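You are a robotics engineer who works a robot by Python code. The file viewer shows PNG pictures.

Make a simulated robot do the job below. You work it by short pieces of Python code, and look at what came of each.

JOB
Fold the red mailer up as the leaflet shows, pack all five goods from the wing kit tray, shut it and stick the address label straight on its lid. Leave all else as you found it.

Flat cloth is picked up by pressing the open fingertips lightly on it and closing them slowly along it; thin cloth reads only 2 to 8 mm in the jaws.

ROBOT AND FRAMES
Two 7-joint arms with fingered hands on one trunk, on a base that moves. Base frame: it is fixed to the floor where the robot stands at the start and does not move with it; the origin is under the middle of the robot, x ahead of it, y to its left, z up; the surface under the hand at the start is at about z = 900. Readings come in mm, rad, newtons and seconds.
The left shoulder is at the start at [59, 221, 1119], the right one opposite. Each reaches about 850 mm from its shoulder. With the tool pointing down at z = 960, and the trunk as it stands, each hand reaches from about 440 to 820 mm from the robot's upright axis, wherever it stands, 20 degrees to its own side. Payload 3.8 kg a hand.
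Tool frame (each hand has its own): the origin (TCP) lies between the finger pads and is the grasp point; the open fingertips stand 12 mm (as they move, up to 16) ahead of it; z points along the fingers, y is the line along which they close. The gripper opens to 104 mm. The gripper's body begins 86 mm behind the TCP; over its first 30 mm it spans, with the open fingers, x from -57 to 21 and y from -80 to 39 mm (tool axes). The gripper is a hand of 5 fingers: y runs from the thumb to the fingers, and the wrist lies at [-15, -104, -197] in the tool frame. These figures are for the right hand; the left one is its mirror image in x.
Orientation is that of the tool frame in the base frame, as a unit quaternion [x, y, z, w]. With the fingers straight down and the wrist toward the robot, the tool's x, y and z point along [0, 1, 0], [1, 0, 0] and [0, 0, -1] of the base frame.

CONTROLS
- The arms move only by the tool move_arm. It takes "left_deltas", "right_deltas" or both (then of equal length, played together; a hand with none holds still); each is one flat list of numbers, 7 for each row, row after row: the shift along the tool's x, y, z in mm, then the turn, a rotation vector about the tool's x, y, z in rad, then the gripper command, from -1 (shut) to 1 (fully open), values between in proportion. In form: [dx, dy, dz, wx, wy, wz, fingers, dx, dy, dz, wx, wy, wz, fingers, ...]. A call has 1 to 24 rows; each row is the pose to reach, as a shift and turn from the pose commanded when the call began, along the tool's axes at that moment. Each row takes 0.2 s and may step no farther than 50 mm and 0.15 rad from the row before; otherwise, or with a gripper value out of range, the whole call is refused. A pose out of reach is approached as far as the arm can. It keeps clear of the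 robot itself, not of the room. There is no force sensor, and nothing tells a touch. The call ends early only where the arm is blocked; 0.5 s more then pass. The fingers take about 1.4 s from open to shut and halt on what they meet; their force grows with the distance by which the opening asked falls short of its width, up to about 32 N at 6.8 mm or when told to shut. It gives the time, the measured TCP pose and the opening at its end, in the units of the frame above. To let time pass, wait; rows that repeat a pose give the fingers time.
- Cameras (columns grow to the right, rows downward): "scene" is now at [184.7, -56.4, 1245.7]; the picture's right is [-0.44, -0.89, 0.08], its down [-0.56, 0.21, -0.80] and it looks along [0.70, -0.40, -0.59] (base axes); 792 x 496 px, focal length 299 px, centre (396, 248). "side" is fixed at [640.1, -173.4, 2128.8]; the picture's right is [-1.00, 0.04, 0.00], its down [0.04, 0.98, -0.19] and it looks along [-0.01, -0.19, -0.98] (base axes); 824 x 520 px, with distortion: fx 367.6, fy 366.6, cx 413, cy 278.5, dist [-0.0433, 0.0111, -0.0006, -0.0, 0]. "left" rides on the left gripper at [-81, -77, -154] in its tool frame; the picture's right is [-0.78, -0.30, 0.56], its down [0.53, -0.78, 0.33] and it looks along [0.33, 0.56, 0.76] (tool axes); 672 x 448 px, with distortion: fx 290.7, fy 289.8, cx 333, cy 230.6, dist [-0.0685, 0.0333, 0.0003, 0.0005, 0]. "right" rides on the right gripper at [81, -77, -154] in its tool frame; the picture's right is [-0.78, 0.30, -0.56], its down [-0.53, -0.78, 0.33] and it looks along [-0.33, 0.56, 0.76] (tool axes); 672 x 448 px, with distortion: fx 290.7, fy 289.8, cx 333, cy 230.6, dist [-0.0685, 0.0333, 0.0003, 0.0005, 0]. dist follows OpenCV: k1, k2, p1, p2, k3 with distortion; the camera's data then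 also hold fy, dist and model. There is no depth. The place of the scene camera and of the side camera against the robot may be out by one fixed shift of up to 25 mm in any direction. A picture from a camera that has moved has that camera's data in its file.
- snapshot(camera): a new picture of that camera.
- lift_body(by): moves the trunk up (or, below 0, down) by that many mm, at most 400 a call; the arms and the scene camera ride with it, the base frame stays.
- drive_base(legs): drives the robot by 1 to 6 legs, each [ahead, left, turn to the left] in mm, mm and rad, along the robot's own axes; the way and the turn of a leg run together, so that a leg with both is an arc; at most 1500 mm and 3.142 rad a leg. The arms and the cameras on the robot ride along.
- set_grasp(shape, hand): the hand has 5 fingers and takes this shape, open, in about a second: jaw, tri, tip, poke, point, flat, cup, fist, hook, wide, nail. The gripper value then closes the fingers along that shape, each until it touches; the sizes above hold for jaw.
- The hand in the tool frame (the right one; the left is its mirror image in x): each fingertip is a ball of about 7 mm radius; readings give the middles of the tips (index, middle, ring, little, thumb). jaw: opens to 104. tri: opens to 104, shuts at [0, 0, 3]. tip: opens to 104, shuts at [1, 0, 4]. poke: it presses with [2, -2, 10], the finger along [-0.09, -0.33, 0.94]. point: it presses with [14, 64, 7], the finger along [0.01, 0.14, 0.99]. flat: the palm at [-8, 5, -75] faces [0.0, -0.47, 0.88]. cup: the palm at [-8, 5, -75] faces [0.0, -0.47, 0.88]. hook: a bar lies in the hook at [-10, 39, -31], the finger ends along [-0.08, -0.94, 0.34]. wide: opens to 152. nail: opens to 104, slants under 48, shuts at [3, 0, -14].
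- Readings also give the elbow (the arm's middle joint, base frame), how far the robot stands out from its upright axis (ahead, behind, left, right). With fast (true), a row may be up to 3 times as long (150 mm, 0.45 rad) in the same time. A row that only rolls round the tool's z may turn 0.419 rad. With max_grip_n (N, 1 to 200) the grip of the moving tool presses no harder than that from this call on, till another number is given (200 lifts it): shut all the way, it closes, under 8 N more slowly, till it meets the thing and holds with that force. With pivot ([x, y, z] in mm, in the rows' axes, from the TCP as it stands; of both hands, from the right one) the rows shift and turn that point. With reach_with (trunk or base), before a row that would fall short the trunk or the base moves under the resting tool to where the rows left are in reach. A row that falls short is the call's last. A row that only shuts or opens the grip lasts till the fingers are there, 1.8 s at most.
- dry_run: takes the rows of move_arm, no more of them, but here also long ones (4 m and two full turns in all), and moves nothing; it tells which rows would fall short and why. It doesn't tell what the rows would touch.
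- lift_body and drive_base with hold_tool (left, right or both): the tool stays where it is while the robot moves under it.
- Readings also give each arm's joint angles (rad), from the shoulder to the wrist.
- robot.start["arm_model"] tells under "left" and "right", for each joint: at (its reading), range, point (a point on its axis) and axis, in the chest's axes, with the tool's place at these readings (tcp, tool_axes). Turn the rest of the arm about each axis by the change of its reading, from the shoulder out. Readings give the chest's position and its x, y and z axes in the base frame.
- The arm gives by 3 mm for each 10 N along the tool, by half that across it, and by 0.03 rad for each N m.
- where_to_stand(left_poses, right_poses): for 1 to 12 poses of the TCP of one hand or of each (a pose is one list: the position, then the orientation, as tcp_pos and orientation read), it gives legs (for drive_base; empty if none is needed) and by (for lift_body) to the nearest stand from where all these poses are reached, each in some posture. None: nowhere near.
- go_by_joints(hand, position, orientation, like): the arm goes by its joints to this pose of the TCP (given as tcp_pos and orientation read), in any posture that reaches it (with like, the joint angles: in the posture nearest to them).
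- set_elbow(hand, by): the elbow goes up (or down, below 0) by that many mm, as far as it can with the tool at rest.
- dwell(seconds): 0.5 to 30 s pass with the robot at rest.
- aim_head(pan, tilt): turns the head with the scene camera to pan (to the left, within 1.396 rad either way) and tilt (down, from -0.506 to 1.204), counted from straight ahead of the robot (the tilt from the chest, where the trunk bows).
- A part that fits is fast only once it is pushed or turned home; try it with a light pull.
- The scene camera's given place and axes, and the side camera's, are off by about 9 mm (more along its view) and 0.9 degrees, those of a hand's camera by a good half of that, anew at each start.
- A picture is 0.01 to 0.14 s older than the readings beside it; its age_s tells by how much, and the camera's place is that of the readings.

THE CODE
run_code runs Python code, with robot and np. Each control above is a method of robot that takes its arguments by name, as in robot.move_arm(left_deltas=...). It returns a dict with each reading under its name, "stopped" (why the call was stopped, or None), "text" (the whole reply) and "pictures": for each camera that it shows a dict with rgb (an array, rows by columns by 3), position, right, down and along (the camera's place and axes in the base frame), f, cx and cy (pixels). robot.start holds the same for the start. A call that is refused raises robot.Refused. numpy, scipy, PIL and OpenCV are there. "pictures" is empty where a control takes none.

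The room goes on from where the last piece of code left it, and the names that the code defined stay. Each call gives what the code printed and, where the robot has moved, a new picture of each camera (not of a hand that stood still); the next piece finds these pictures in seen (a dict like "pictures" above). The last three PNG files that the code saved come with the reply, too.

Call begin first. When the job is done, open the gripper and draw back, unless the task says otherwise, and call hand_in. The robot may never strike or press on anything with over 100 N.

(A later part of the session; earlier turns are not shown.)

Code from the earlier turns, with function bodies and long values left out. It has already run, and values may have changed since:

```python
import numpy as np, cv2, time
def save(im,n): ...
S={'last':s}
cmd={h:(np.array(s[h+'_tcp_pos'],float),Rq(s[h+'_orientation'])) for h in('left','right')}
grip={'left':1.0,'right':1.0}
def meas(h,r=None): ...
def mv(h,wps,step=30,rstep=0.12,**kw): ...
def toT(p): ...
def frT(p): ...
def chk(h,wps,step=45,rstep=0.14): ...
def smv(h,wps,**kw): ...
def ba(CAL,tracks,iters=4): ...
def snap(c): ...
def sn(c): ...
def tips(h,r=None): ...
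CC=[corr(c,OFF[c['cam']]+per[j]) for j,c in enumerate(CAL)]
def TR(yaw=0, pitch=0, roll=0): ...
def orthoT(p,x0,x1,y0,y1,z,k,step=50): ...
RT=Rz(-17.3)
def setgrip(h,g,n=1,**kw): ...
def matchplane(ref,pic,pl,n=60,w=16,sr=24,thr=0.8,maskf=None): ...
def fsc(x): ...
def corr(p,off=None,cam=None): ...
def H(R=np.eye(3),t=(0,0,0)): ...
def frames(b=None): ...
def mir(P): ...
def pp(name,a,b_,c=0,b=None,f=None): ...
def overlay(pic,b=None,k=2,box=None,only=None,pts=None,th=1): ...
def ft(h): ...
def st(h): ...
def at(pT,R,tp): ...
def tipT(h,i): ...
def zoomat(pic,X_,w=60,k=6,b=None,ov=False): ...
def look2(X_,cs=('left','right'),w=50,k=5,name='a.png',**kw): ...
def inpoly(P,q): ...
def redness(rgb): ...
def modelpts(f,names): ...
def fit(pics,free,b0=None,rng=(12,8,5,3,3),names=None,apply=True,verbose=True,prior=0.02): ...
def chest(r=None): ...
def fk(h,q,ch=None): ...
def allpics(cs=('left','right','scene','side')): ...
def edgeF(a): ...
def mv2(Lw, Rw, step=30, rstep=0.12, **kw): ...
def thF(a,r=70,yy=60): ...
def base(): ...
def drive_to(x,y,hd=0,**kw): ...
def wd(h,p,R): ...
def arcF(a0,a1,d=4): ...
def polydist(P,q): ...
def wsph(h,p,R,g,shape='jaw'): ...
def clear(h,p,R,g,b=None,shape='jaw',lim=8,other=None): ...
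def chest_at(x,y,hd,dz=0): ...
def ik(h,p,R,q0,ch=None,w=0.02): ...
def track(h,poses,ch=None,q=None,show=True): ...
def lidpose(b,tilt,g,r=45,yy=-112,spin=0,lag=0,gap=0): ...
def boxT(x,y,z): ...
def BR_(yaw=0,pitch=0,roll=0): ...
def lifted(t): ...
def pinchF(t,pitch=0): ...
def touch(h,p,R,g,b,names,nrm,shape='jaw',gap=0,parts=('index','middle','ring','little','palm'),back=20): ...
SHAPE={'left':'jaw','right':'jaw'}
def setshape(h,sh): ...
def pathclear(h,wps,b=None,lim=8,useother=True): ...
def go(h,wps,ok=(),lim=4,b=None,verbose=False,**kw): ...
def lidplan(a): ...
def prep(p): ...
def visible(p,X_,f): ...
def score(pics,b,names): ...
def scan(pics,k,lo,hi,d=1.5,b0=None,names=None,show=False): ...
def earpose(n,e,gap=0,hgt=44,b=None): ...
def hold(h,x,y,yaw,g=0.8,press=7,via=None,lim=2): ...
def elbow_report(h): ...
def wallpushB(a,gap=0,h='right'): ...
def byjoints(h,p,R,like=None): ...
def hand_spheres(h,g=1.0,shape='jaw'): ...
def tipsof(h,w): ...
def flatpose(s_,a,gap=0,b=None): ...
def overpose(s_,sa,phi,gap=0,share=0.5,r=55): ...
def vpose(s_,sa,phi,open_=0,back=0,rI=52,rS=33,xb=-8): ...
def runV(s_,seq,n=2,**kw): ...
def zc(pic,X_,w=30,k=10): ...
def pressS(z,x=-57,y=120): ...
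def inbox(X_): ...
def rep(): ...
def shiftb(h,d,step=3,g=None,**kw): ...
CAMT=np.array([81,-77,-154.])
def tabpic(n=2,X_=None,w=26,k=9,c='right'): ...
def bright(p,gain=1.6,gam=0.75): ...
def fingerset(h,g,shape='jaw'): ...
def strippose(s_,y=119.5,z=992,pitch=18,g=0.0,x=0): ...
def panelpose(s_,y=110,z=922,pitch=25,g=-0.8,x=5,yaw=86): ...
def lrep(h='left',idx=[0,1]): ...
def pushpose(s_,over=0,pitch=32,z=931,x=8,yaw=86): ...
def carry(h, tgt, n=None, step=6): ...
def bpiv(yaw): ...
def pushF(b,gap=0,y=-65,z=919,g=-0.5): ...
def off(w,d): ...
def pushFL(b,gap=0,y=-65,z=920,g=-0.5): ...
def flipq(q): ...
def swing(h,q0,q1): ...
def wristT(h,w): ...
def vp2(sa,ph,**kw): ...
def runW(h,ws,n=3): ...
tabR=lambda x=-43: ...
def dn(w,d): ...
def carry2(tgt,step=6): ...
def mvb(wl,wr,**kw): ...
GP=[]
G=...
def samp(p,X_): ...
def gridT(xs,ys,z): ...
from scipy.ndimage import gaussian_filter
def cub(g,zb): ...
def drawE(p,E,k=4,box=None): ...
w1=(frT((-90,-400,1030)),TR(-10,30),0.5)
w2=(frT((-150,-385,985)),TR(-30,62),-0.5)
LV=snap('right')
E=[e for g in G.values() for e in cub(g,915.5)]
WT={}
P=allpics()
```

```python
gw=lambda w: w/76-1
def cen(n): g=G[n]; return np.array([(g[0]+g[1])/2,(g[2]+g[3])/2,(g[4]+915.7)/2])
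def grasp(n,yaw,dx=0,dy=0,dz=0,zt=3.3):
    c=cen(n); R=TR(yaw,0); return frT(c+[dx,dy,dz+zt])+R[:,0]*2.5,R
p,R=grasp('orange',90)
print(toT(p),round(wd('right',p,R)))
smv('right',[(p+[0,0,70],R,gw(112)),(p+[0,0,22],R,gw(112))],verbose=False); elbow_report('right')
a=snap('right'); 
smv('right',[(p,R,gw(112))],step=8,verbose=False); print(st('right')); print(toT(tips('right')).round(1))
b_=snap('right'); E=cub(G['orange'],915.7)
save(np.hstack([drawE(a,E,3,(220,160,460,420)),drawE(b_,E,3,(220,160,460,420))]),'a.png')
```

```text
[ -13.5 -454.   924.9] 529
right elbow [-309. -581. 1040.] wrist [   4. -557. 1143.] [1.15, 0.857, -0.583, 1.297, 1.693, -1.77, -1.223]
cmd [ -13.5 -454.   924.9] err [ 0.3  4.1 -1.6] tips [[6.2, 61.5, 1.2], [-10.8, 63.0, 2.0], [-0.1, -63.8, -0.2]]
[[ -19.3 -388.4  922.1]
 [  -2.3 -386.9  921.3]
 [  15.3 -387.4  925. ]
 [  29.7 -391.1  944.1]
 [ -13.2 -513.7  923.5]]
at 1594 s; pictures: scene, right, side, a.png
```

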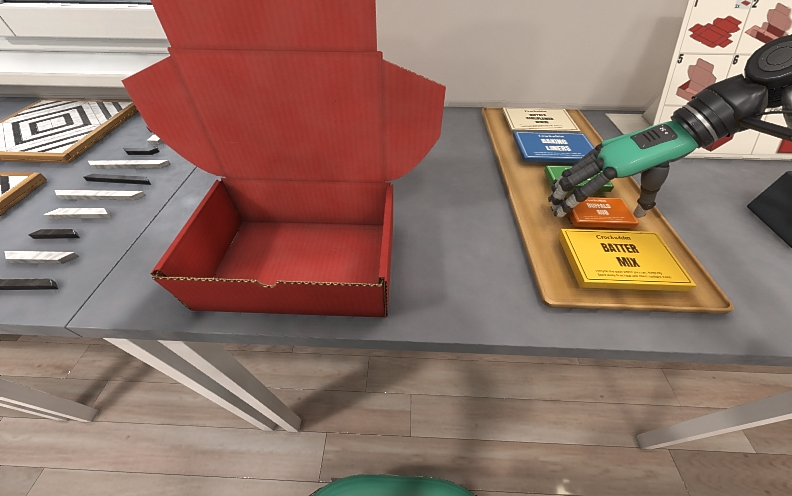

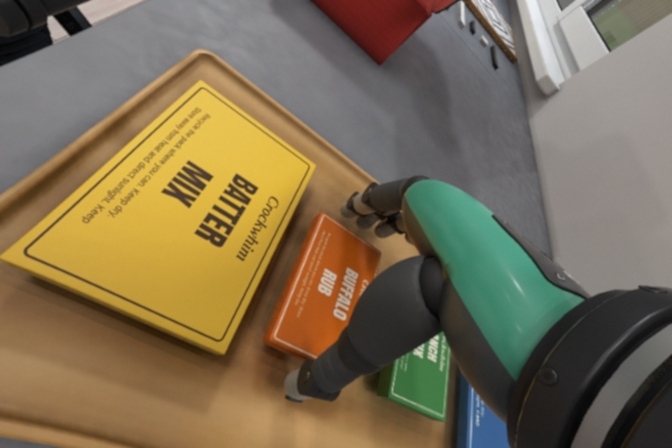

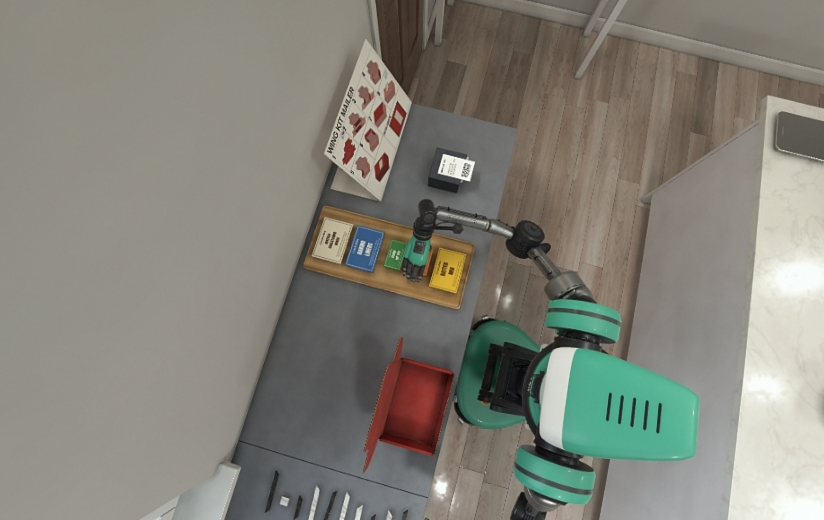

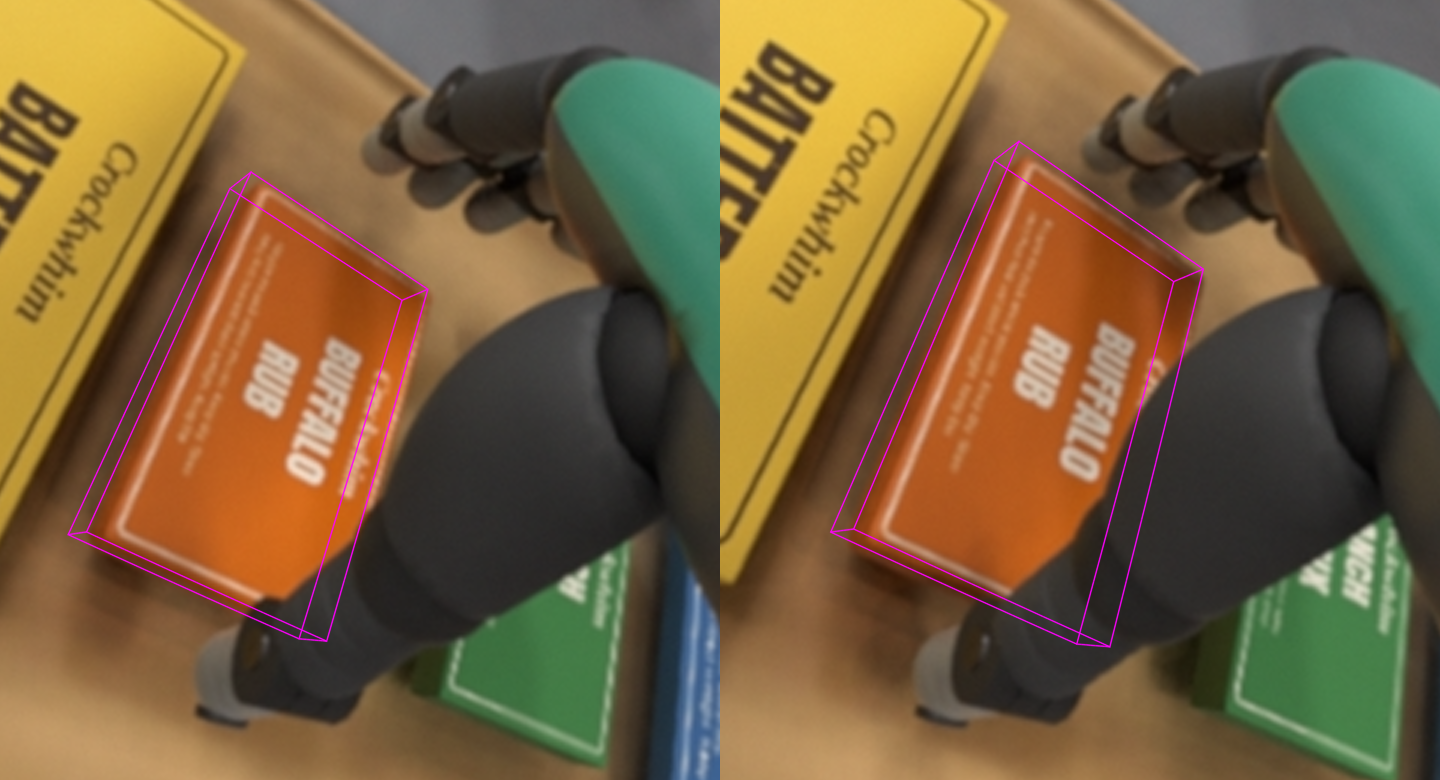

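```python
setgrip('right',gw(112),2,verbose=False); print(st('right'))
setgrip('right',gw(80),1,max_grip_n=10,verbose=False); setgrip('right',gw(80),3,verbose=False); print(st('right'),S['last']['right_width']); print(toT(tips('right')).round(1))
smv('right',[(p+[0,0,40],R)],step=8,verbose=False); print(st('right'),S['last']['right_width'])
save(zc(snap('scene'),p+[0,0,20],50,8),'a.png')
```

```text
cmd [ -13.5 -454.   924.9] err [ 0.4  4.1 -1.6] tips [[6.2, 61.5, 1.2], [-10.8, 63.0, 2.0], [-0.1, -63.8, -0.2]]
cmd [ -13.5 -454.   924.9] err [0.1 3.1 0.7] tips [[6.3, 49.0, 3.4], [-11.5, 49.3, 4.0], [1.2, -57.4, 1.8]] 88.8
[[ -19.6 -401.9  922.1]
 [  -1.8 -401.6  921.5]
 [  14.9 -400.7  925.8]
 [  28.5 -407.8  937.9]
 [ -14.7 -508.3  923.9]]
cmd [ -13.5 -454.   964.9] err [ 1.4  2.6 -0.6] tips [[6.3, 49.0, 3.4], [-11.5, 49.3, 4.0], [-0.5, -56.8, 1.8]] 88.8
at 1598 s; pictures: scene, right, side, a.png
```

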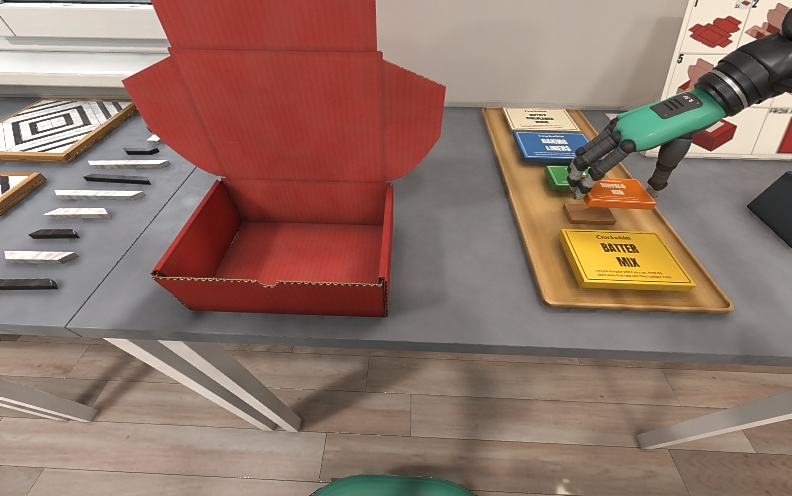

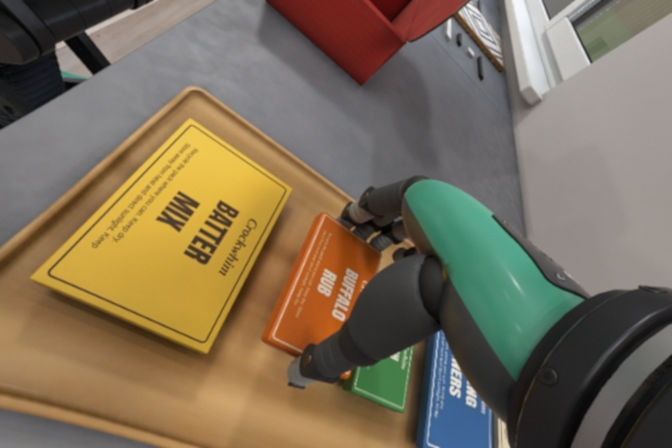

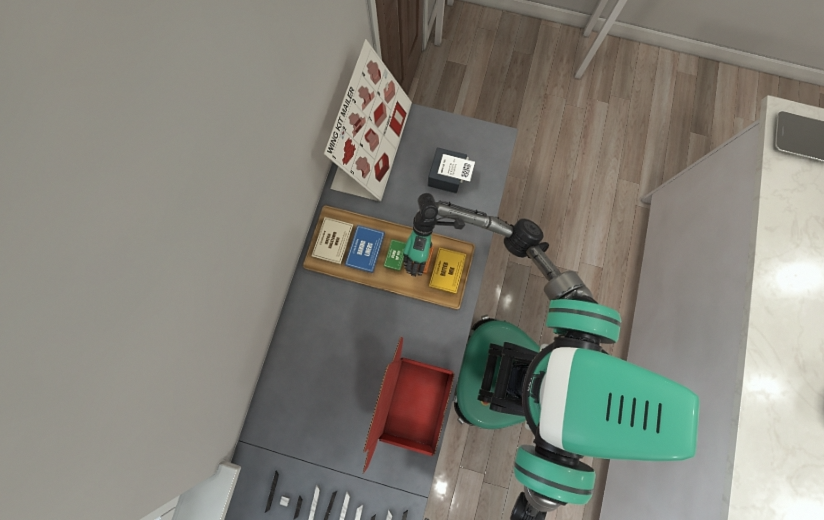

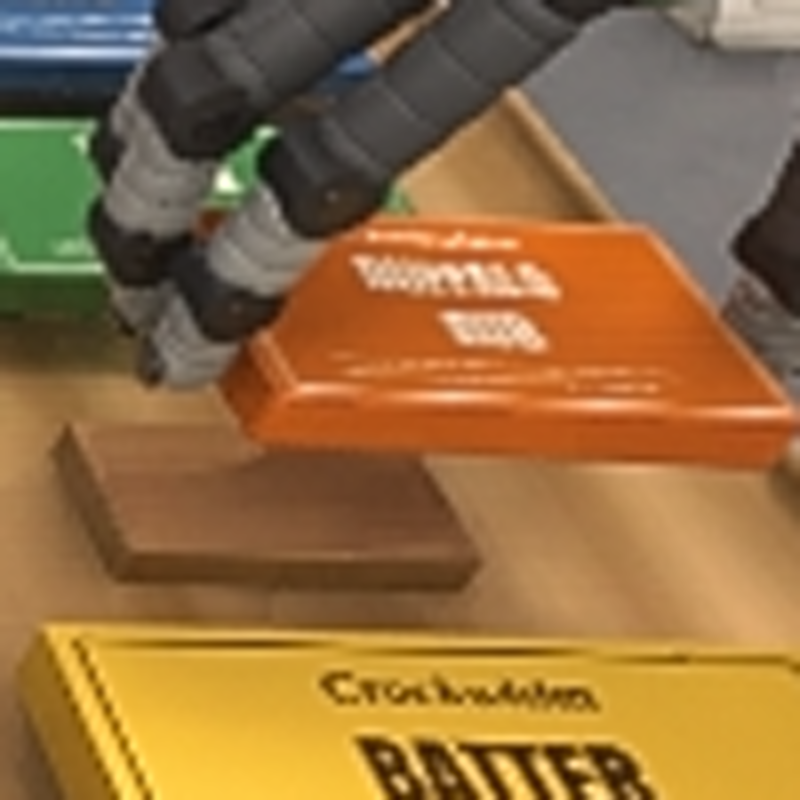

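```python
def clearW(wps,**kw):
    # clearance with the jaw model at about the same opening
    sh=SHAPE['right']; g0=grip['right']; SHAPE['right']='jaw'; grip['right']=1.0
    try: w=pathclear('right',[(p,R,1.0) for p,R,*_ in wps],None,kw.get('lim',6))
    finally: SHAPE['right']=sh; grip['right']=g0
    return w
def tobox(x,y,z,first=None):
    R0=BR_(0,0); wps=(first or [])+[(frT((-150,-260,1045)),TR(35,0)),(boxT(-12,-60,1045),R0),(boxT(x-3,y,1030),R0),(boxT(x,y,z+25),R0)]
    print(clearW(wps+[(boxT(x,y,z),R0)])); smv('right',wps,step=30,rstep=0.11,verbose=False); elbow_report('right'); print(lrep('right',[0,1,2,4]),S['last']['right_width'])
tobox(-1,37,914.5,[(p+[0,0,110],R)])
a=snap('right'); save(np.hstack([overlay(a,k=1.5)]),'a.png')
```

```text
{'0': ('index2', 0.7), 'table': ('index2', 3.5)}
right elbow [-207. -301. 1156.] wrist [-221.   27. 1136.] [1.831, -0.136, -1.627, 1.569, 1.031, -1.593, 1.714]
right tips [[48.3, 46.5, 934.7], [48.6, 28.6, 934.2], [48.2, 13.5, 938.3], [-58.7, 40.4, 936.0]] err [ 0.3  3.1 -1.3] 88.8
at 1605 s; pictures: scene, right, side, a.png
```

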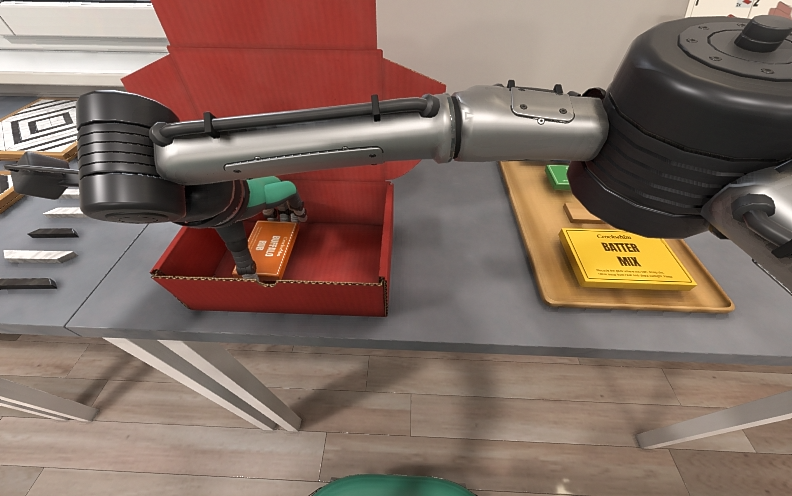

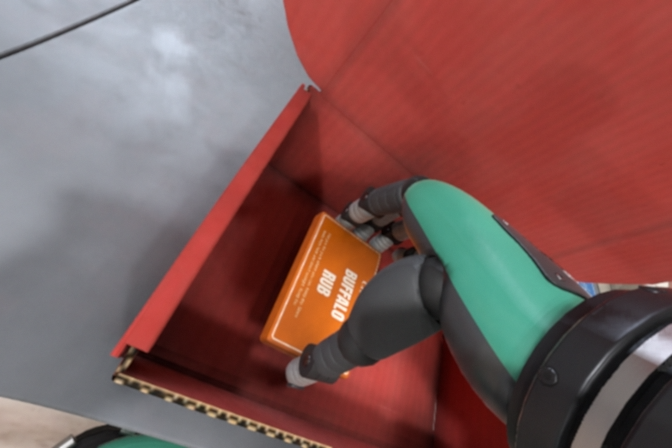

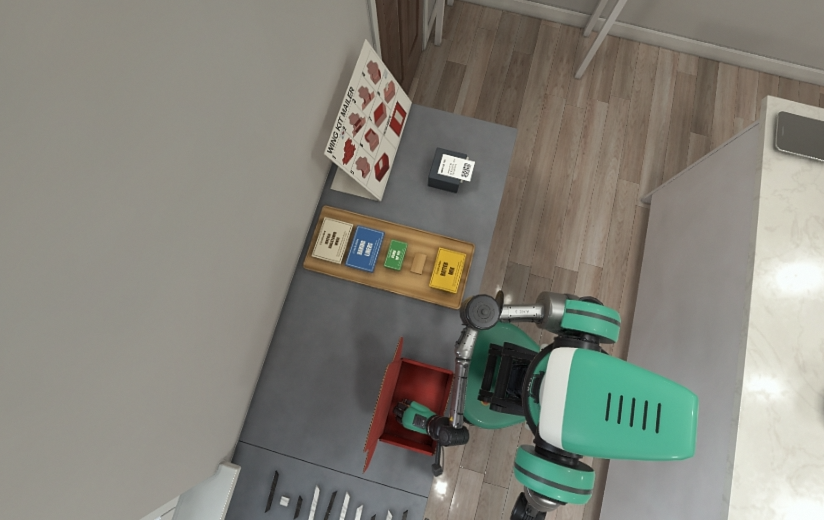

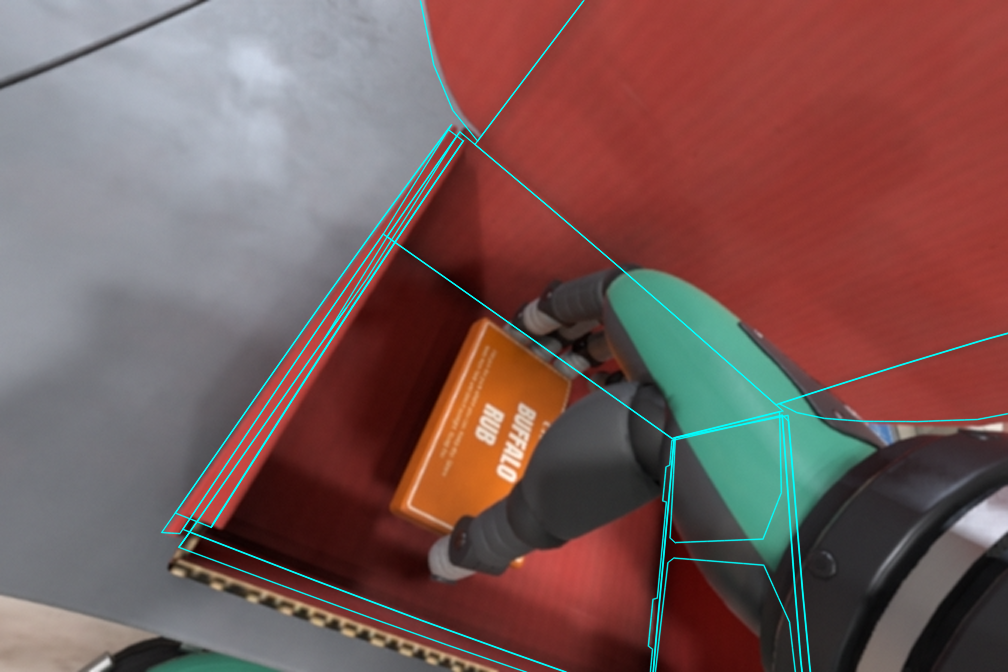

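```python
cmd['right']=(cmd['right'][0]+RT@np.array([0.5,3.2,-0.7]),cmd['right'][1]) if isinstance(cmd['right'],tuple) else [cmd['right'][0]+RT@np.array([0.5,3.2,-0.7]),cmd['right'][1]]
R0=BR_(0,0)
smv('right',[(boxT(0,37,920),R0),(boxT(0,37,914.3),R0)],step=6,verbose=False); print(lrep('right',[0,1,2,4]))
setgrip('right',gw(104),3,verbose=False); print(lrep('right',[0,1,2,4]),S['last']['right_width'])
def outbox(y,R=None):
    smv('right',[(boxT(-1,y,950),R0),(boxT(-4,y,1030),R0),(boxT(-12,-60,1045),R0),(frT((-150,-260,1045)),TR(35,0))],step=30,rstep=0.11,verbose=False)
outbox(37)
p,R=grasp('green',90,dx=2); print(toT(p),round(wd('right',p,R)))
smv('right',[(p+[0,0,110],R,gw(116)),(p+[0,0,22],R,gw(116))],verbose=False); elbow_report('right'); print(st('right'))
a=snap('right'); save(drawE(a,cub(G['green'],915.7),3,(220,160,460,440)),'a.png')
```

```text
right tips [[49.5, 40.9, 911.3], [49.6, 24.2, 911.5], [48.7, 7.5, 915.4], [-57.8, 35.9, 913.2]] err [ 0.2 -1.3  1.2]
right tips [[53.8, 40.5, 911.5], [54.3, 24.9, 911.2], [53.8, 7.8, 916.0], [-57.1, 36.7, 913.7]] err [ 0.2 -1.1  1.1] 92.4
[  78.5  -452.5   924.65] 615
right elbow [-229. -501. 1126.] wrist [  95. -558. 1146.] [1.698, 0.562, -1.319, 0.485, 1.998, -1.688, -1.585]
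cmd [  78.5 -452.5  946.6] err [ 0.7 -1.9  1.6] tips [[6.4, 64.0, -1.2], [-10.8, 65.0, 0.9], [0.7, -65.0, -0.8]]
at 1615 s; pictures: scene, right, side, a.png
```

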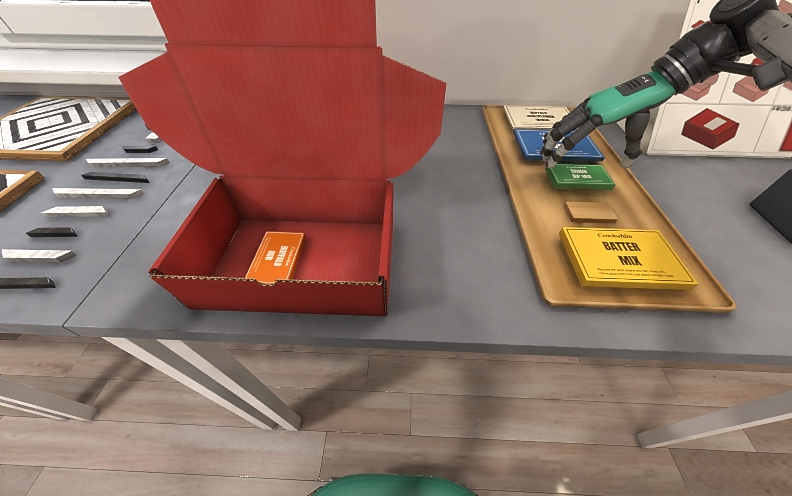

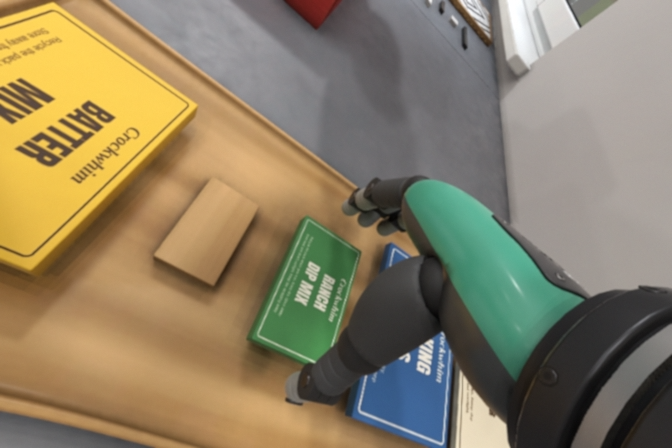

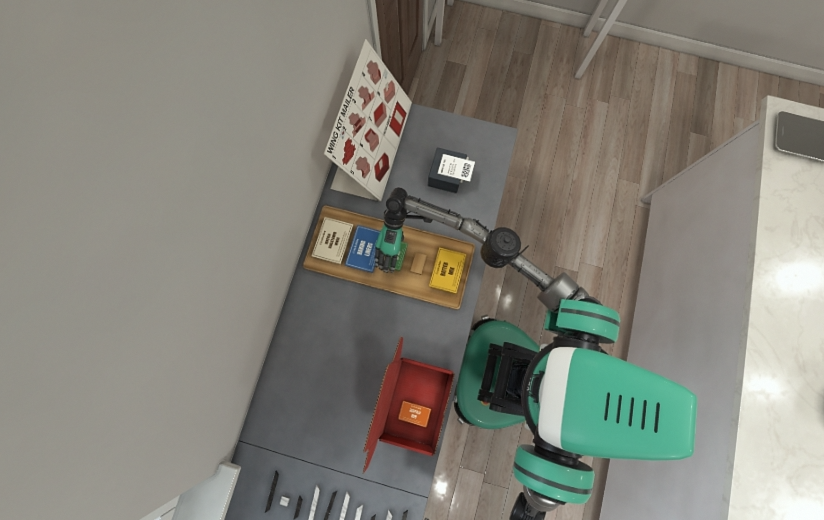

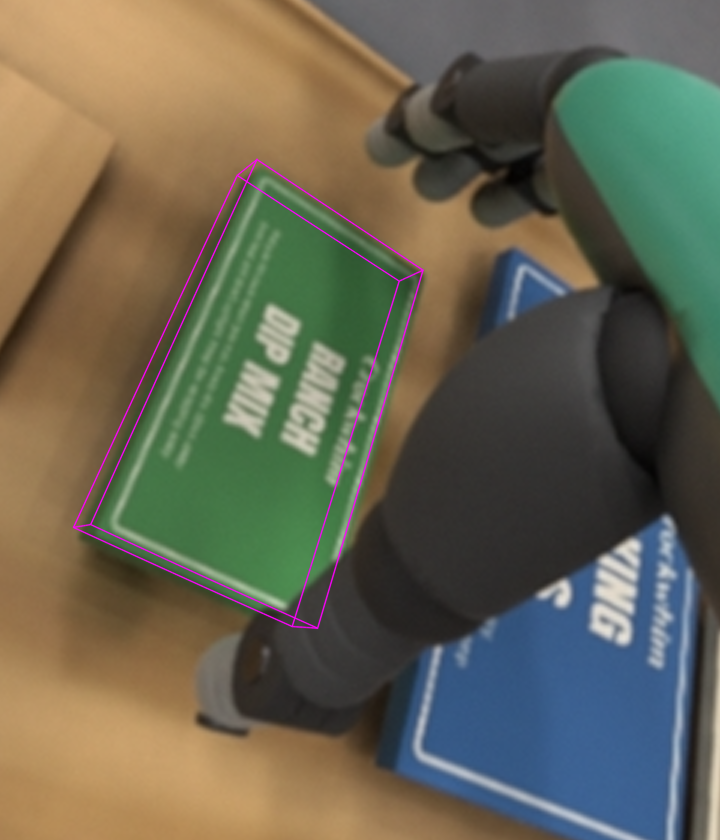

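```python
def trim(h,k=0.8):
    e=meas(h)[0]-cmd[h][0]; p0,R0_=cmd[h][0].copy(),cmd[h][1]
    mv(h,[(p0-k*e,R0_)],verbose=False); cmd[h]=type(cmd[h])((p0,R0_)) ; return (RT.T@e).round(1)
print(trim('right'))
smv('right',[(p,R,gw(116))],step=8,verbose=False); print(st('right')); print(toT(tips('right')).round(1))
setgrip('right',gw(85),1,max_grip_n=10,verbose=False); setgrip('right',gw(85),3,verbose=False); print(st('right'),S['last']['right_width']); print(toT(tips('right')).round(1))
pg=meas('right')[0]
smv('right',[(p+[0,0,40],R)],step=8,verbose=False); print(S['last']['right_width'])
P=[snap('scene'),snap('side'),snap('left')]; b=fit(P,['x','y','yaw','F','B','L'])
save(np.hstack([zc(P[0],p+[0,0,20],50,6),zc(P[0],boxT(0,20,910),100,3)]),'a.png')
tobox(-1,-30,914.5,[(p+[0,0,110],R)])
```

```text
[ 0.7 -1.9  1.6]
cmd [  78.5 -452.5  924.6] err [ 0.   1.6 -0.2] tips [[6.4, 64.0, -1.2], [-10.8, 65.0, 0.9], [0.7, -65.0, -0.8]]
[[  72.5 -386.8  925.7]
 [  89.7 -385.9  923.5]
 [ 107.7 -385.8  927.7]
 [ 123.6 -388.2  947.7]
 [  77.5 -515.8  925.1]]
cmd [  78.5 -452.5  924.6] err [0.7 0.8 1.6] tips [[5.2, 50.5, 2.8], [-11.2, 51.9, 4.0], [0.2, -59.8, 1.7]] 91.4
[[  74.3 -401.2  923.4]
 [  90.7 -399.9  922.1]
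 [ 106.9 -398.4  926.7]
 [ 123.  -407.   940.6]
 [  78.7 -511.5  924.6]]
83.8
{'x': -117.1, 'y': 2.2, 'yaw': 0.1, 'F': 87.7, 'B': 88.0, 'L': -4.2} n 1890 med 0.48
{'0': ('index2', 0.7), 'table': ('index2', 3.5)}
right elbow [-201. -369. 1168.] wrist [-223.  -41. 1136.] [1.871, 0.096, -1.658, 1.831, 1.054, -1.578, 1.758]
right tips [[48.1, -23.0, 933.9], [46.9, -39.7, 933.7], [47.6, -55.5, 938.4], [-52.4, -28.3, 934.8]] err [-1.4  1.6 -1.4] 86.9
at 1626 s; pictures: scene, right, side, a.png
```

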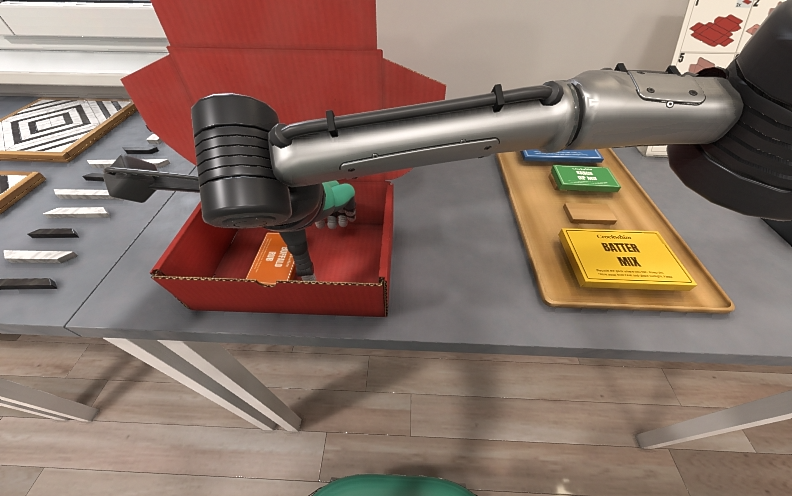

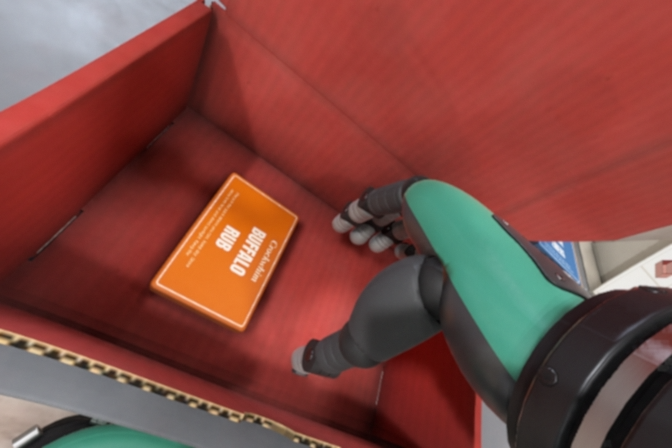

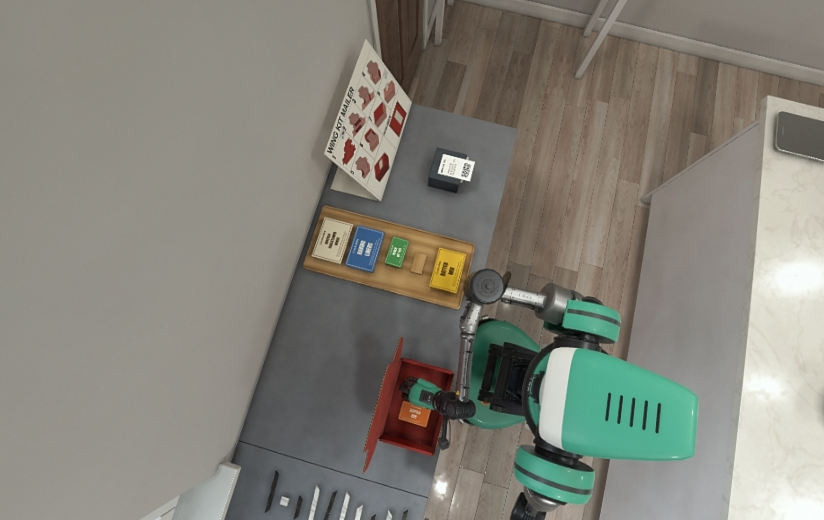

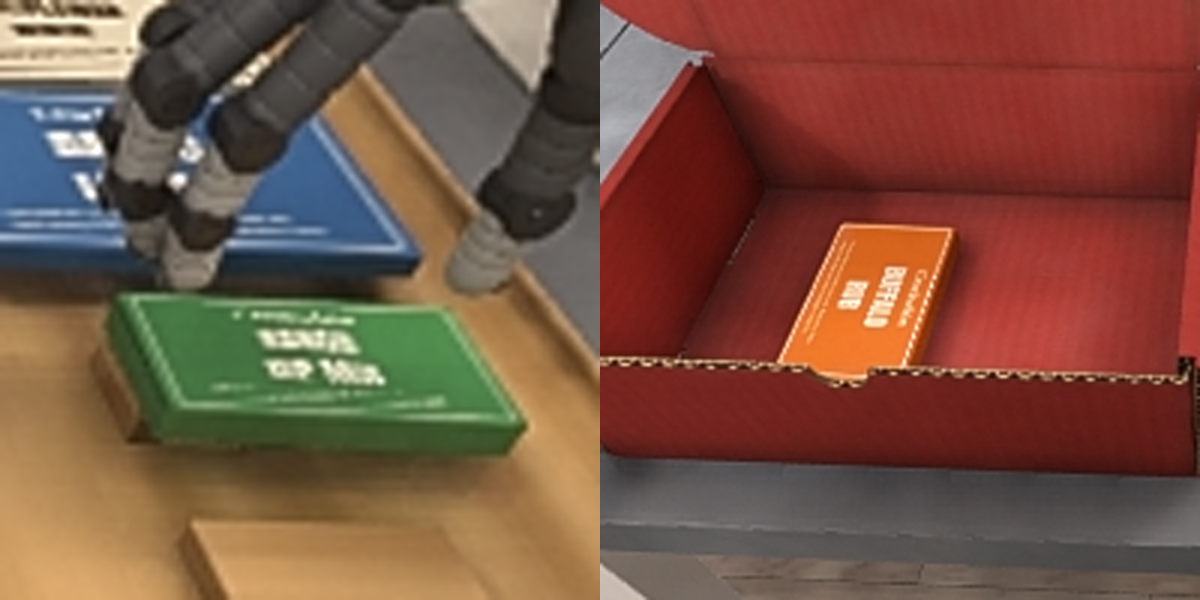

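```python
outbox(-30)
drive_to(-505,-150,0)
p,R=grasp('green',90,dx=2,dy=-10)
smv('right',[(p+[0,0,110],R,gw(122)),(p+[0,0,50],R,gw(122))],verbose=False,max_grip_n=200); print(trim('right')); elbow_report('right')
a=snap('right'); s_=snap('scene')
save(np.hstack([orthoT(q,20,140,-540,-380,927,5,step=20) for q in (a,s_)]),'a.png')
```

```text
base [-507.8 -150.8   -0.1] None
[-2.1  1.3  0.8]
right elbow [-232. -566. 1122.] wrist [  93. -566. 1173.] [1.649, 0.813, -1.248, 0.934, 2.011, -1.658, -1.396]
at 1634 s; pictures: scene, right, left, side, a.png
```

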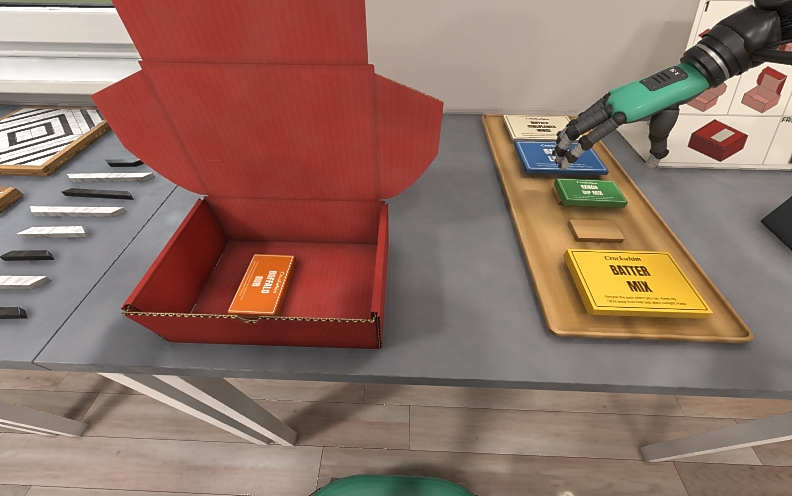

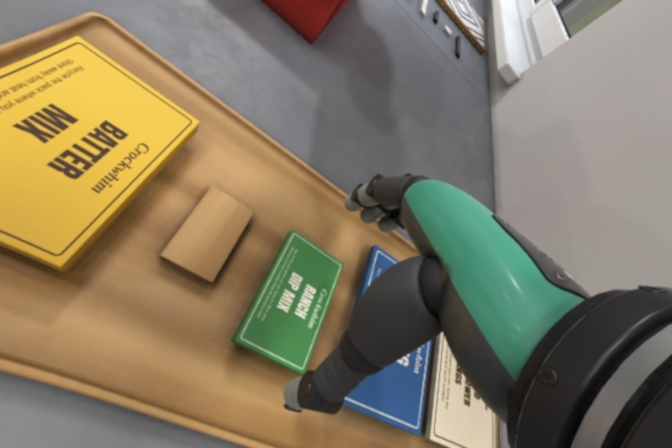

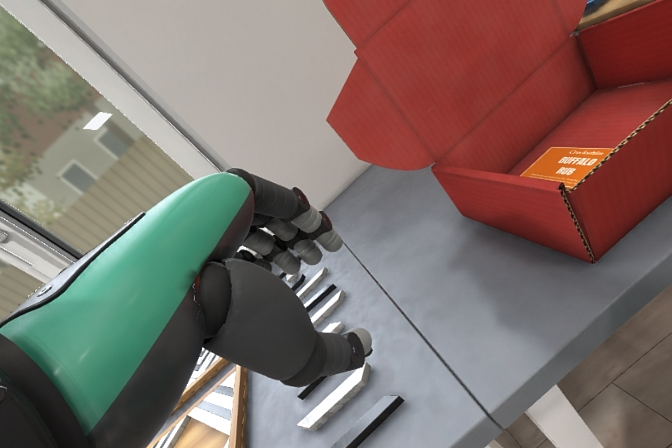

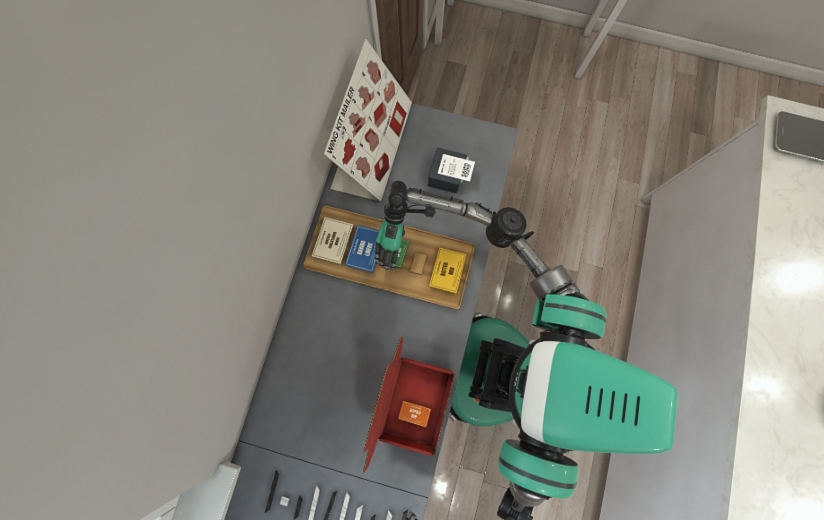

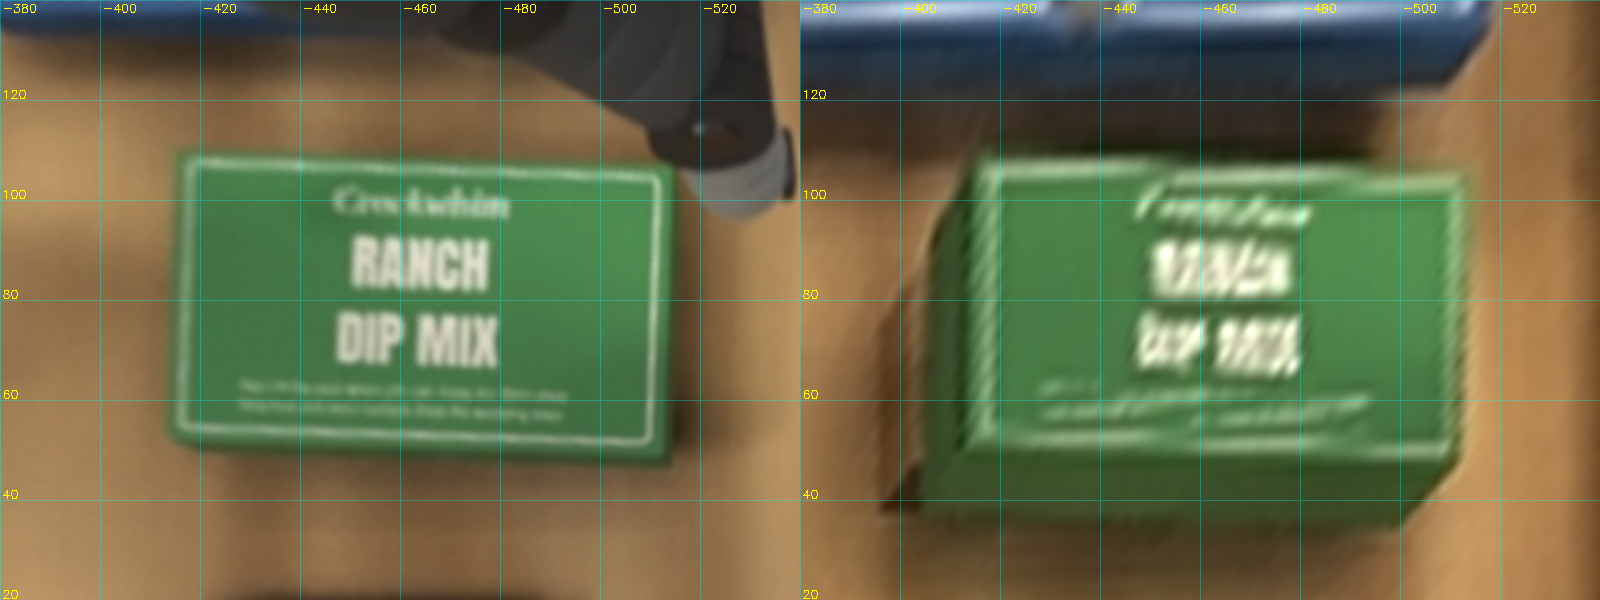

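```python
G['green']=[50.5,108.5,-513.2,-414.2,927]
p,R=grasp('green',88,dx=1,dz=-2,zt=2.3)
smv('right',[(p+[0,0,22],R,gw(116))],step=12,verbose=False); print(trim('right'))
smv('right',[(p,R,gw(116))],step=8,verbose=False); print(trim('right')); print(toT(tips('right')).round(1))
def closeon(w,n=15):
    setgrip('right',gw(w-14),1,max_grip_n=n,verbose=False); setgrip('right',gw(w-14),4,verbose=False); print(S['last']['right_width'],toT(tips('right'))[[0,1,2,4]].round(1).tolist())
closeon(99)
smv('right',[(p+[0,0,30],R)],step=5,verbose=False); print(S['last']['right_width'],ft('right')[[0,1,4]].tolist())
save(zc(snap('scene'),p+[0,0,20],50,8),'a.png')
```

```text
[-1.9  0.1  0.5]
[2.3 0.3 0.8]
[[  75.9 -398.   922.7]
 [  92.4 -397.9  920.8]
 [ 108.6 -397.2  924.3]
 [ 124.7 -401.9  943.2]
 [  77.4 -527.7  923.4]]
97.2 [[72.9, -405.1, 919.4], [90.9, -408.3, 919.0], [107.6, -409.6, 922.2], [76.1, -519.2, 919.3]]
97.3 [[5.6, 56.4, 4.6], [-11.3, 54.0, 4.7], [-0.2, -57.9, 2.5]]
at 1642 s; pictures: scene, right, side, a.png
```

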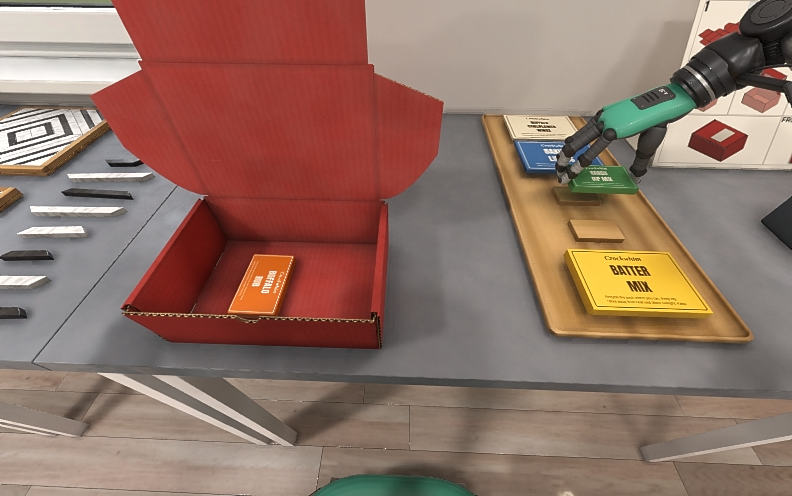

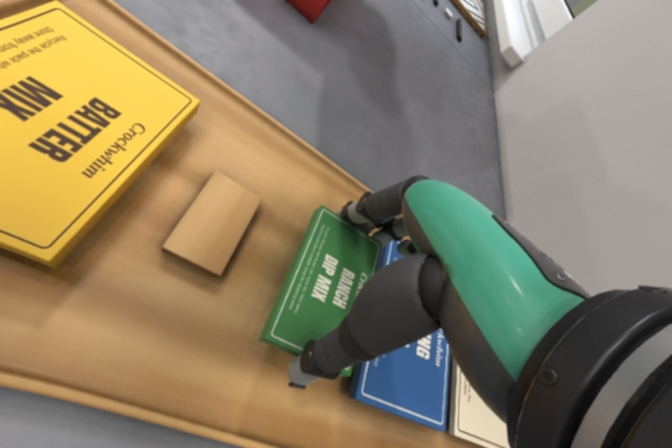

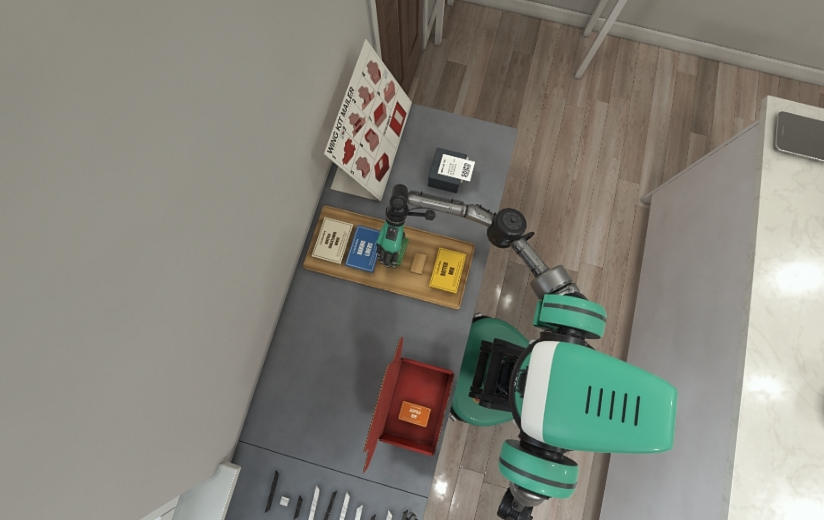

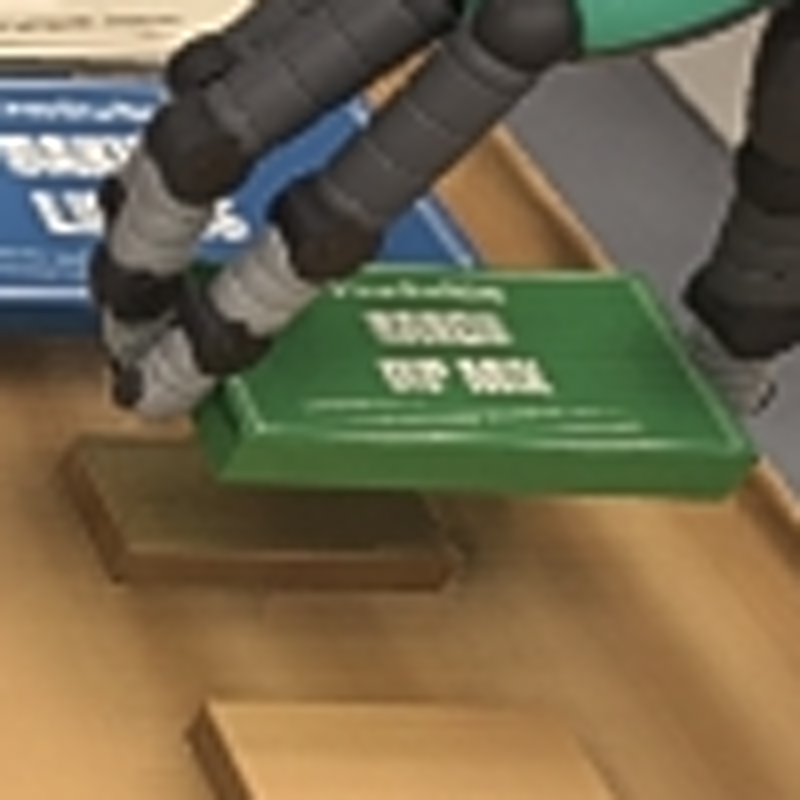

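```python
tobox(-1,-32,916,[(p+[0,0,110],R)]); print(trim('right'))
a=snap('right'); zt=toT(meas('right')[0])[2]+927-921.6+0.5
print(zt); save(np.hstack([orthoT(a,-210,-30,-100,100,z_,4,step=20) for z_ in (zt,915)]),'a.png')
```

```text
{'0': ('index2', 2.2), 'table': ('index2', 5.0)}
right elbow [-165. -368. 1189.] wrist [-221.  -47. 1140.] [1.957, 0.079, -1.682, 1.943, 1.124, -1.588, 1.876]
right tips [[55.7, -26.5, 940.6], [55.6, -43.8, 939.2], [55.0, -59.3, 943.5], [-57.7, -33.2, 940.7]] err [ 1.2 -0.6  2.2] 96.0
[ 1.2 -0.6  2.2]
946.0999999999998
at 1649 s; pictures: scene, right, side, a.png
```

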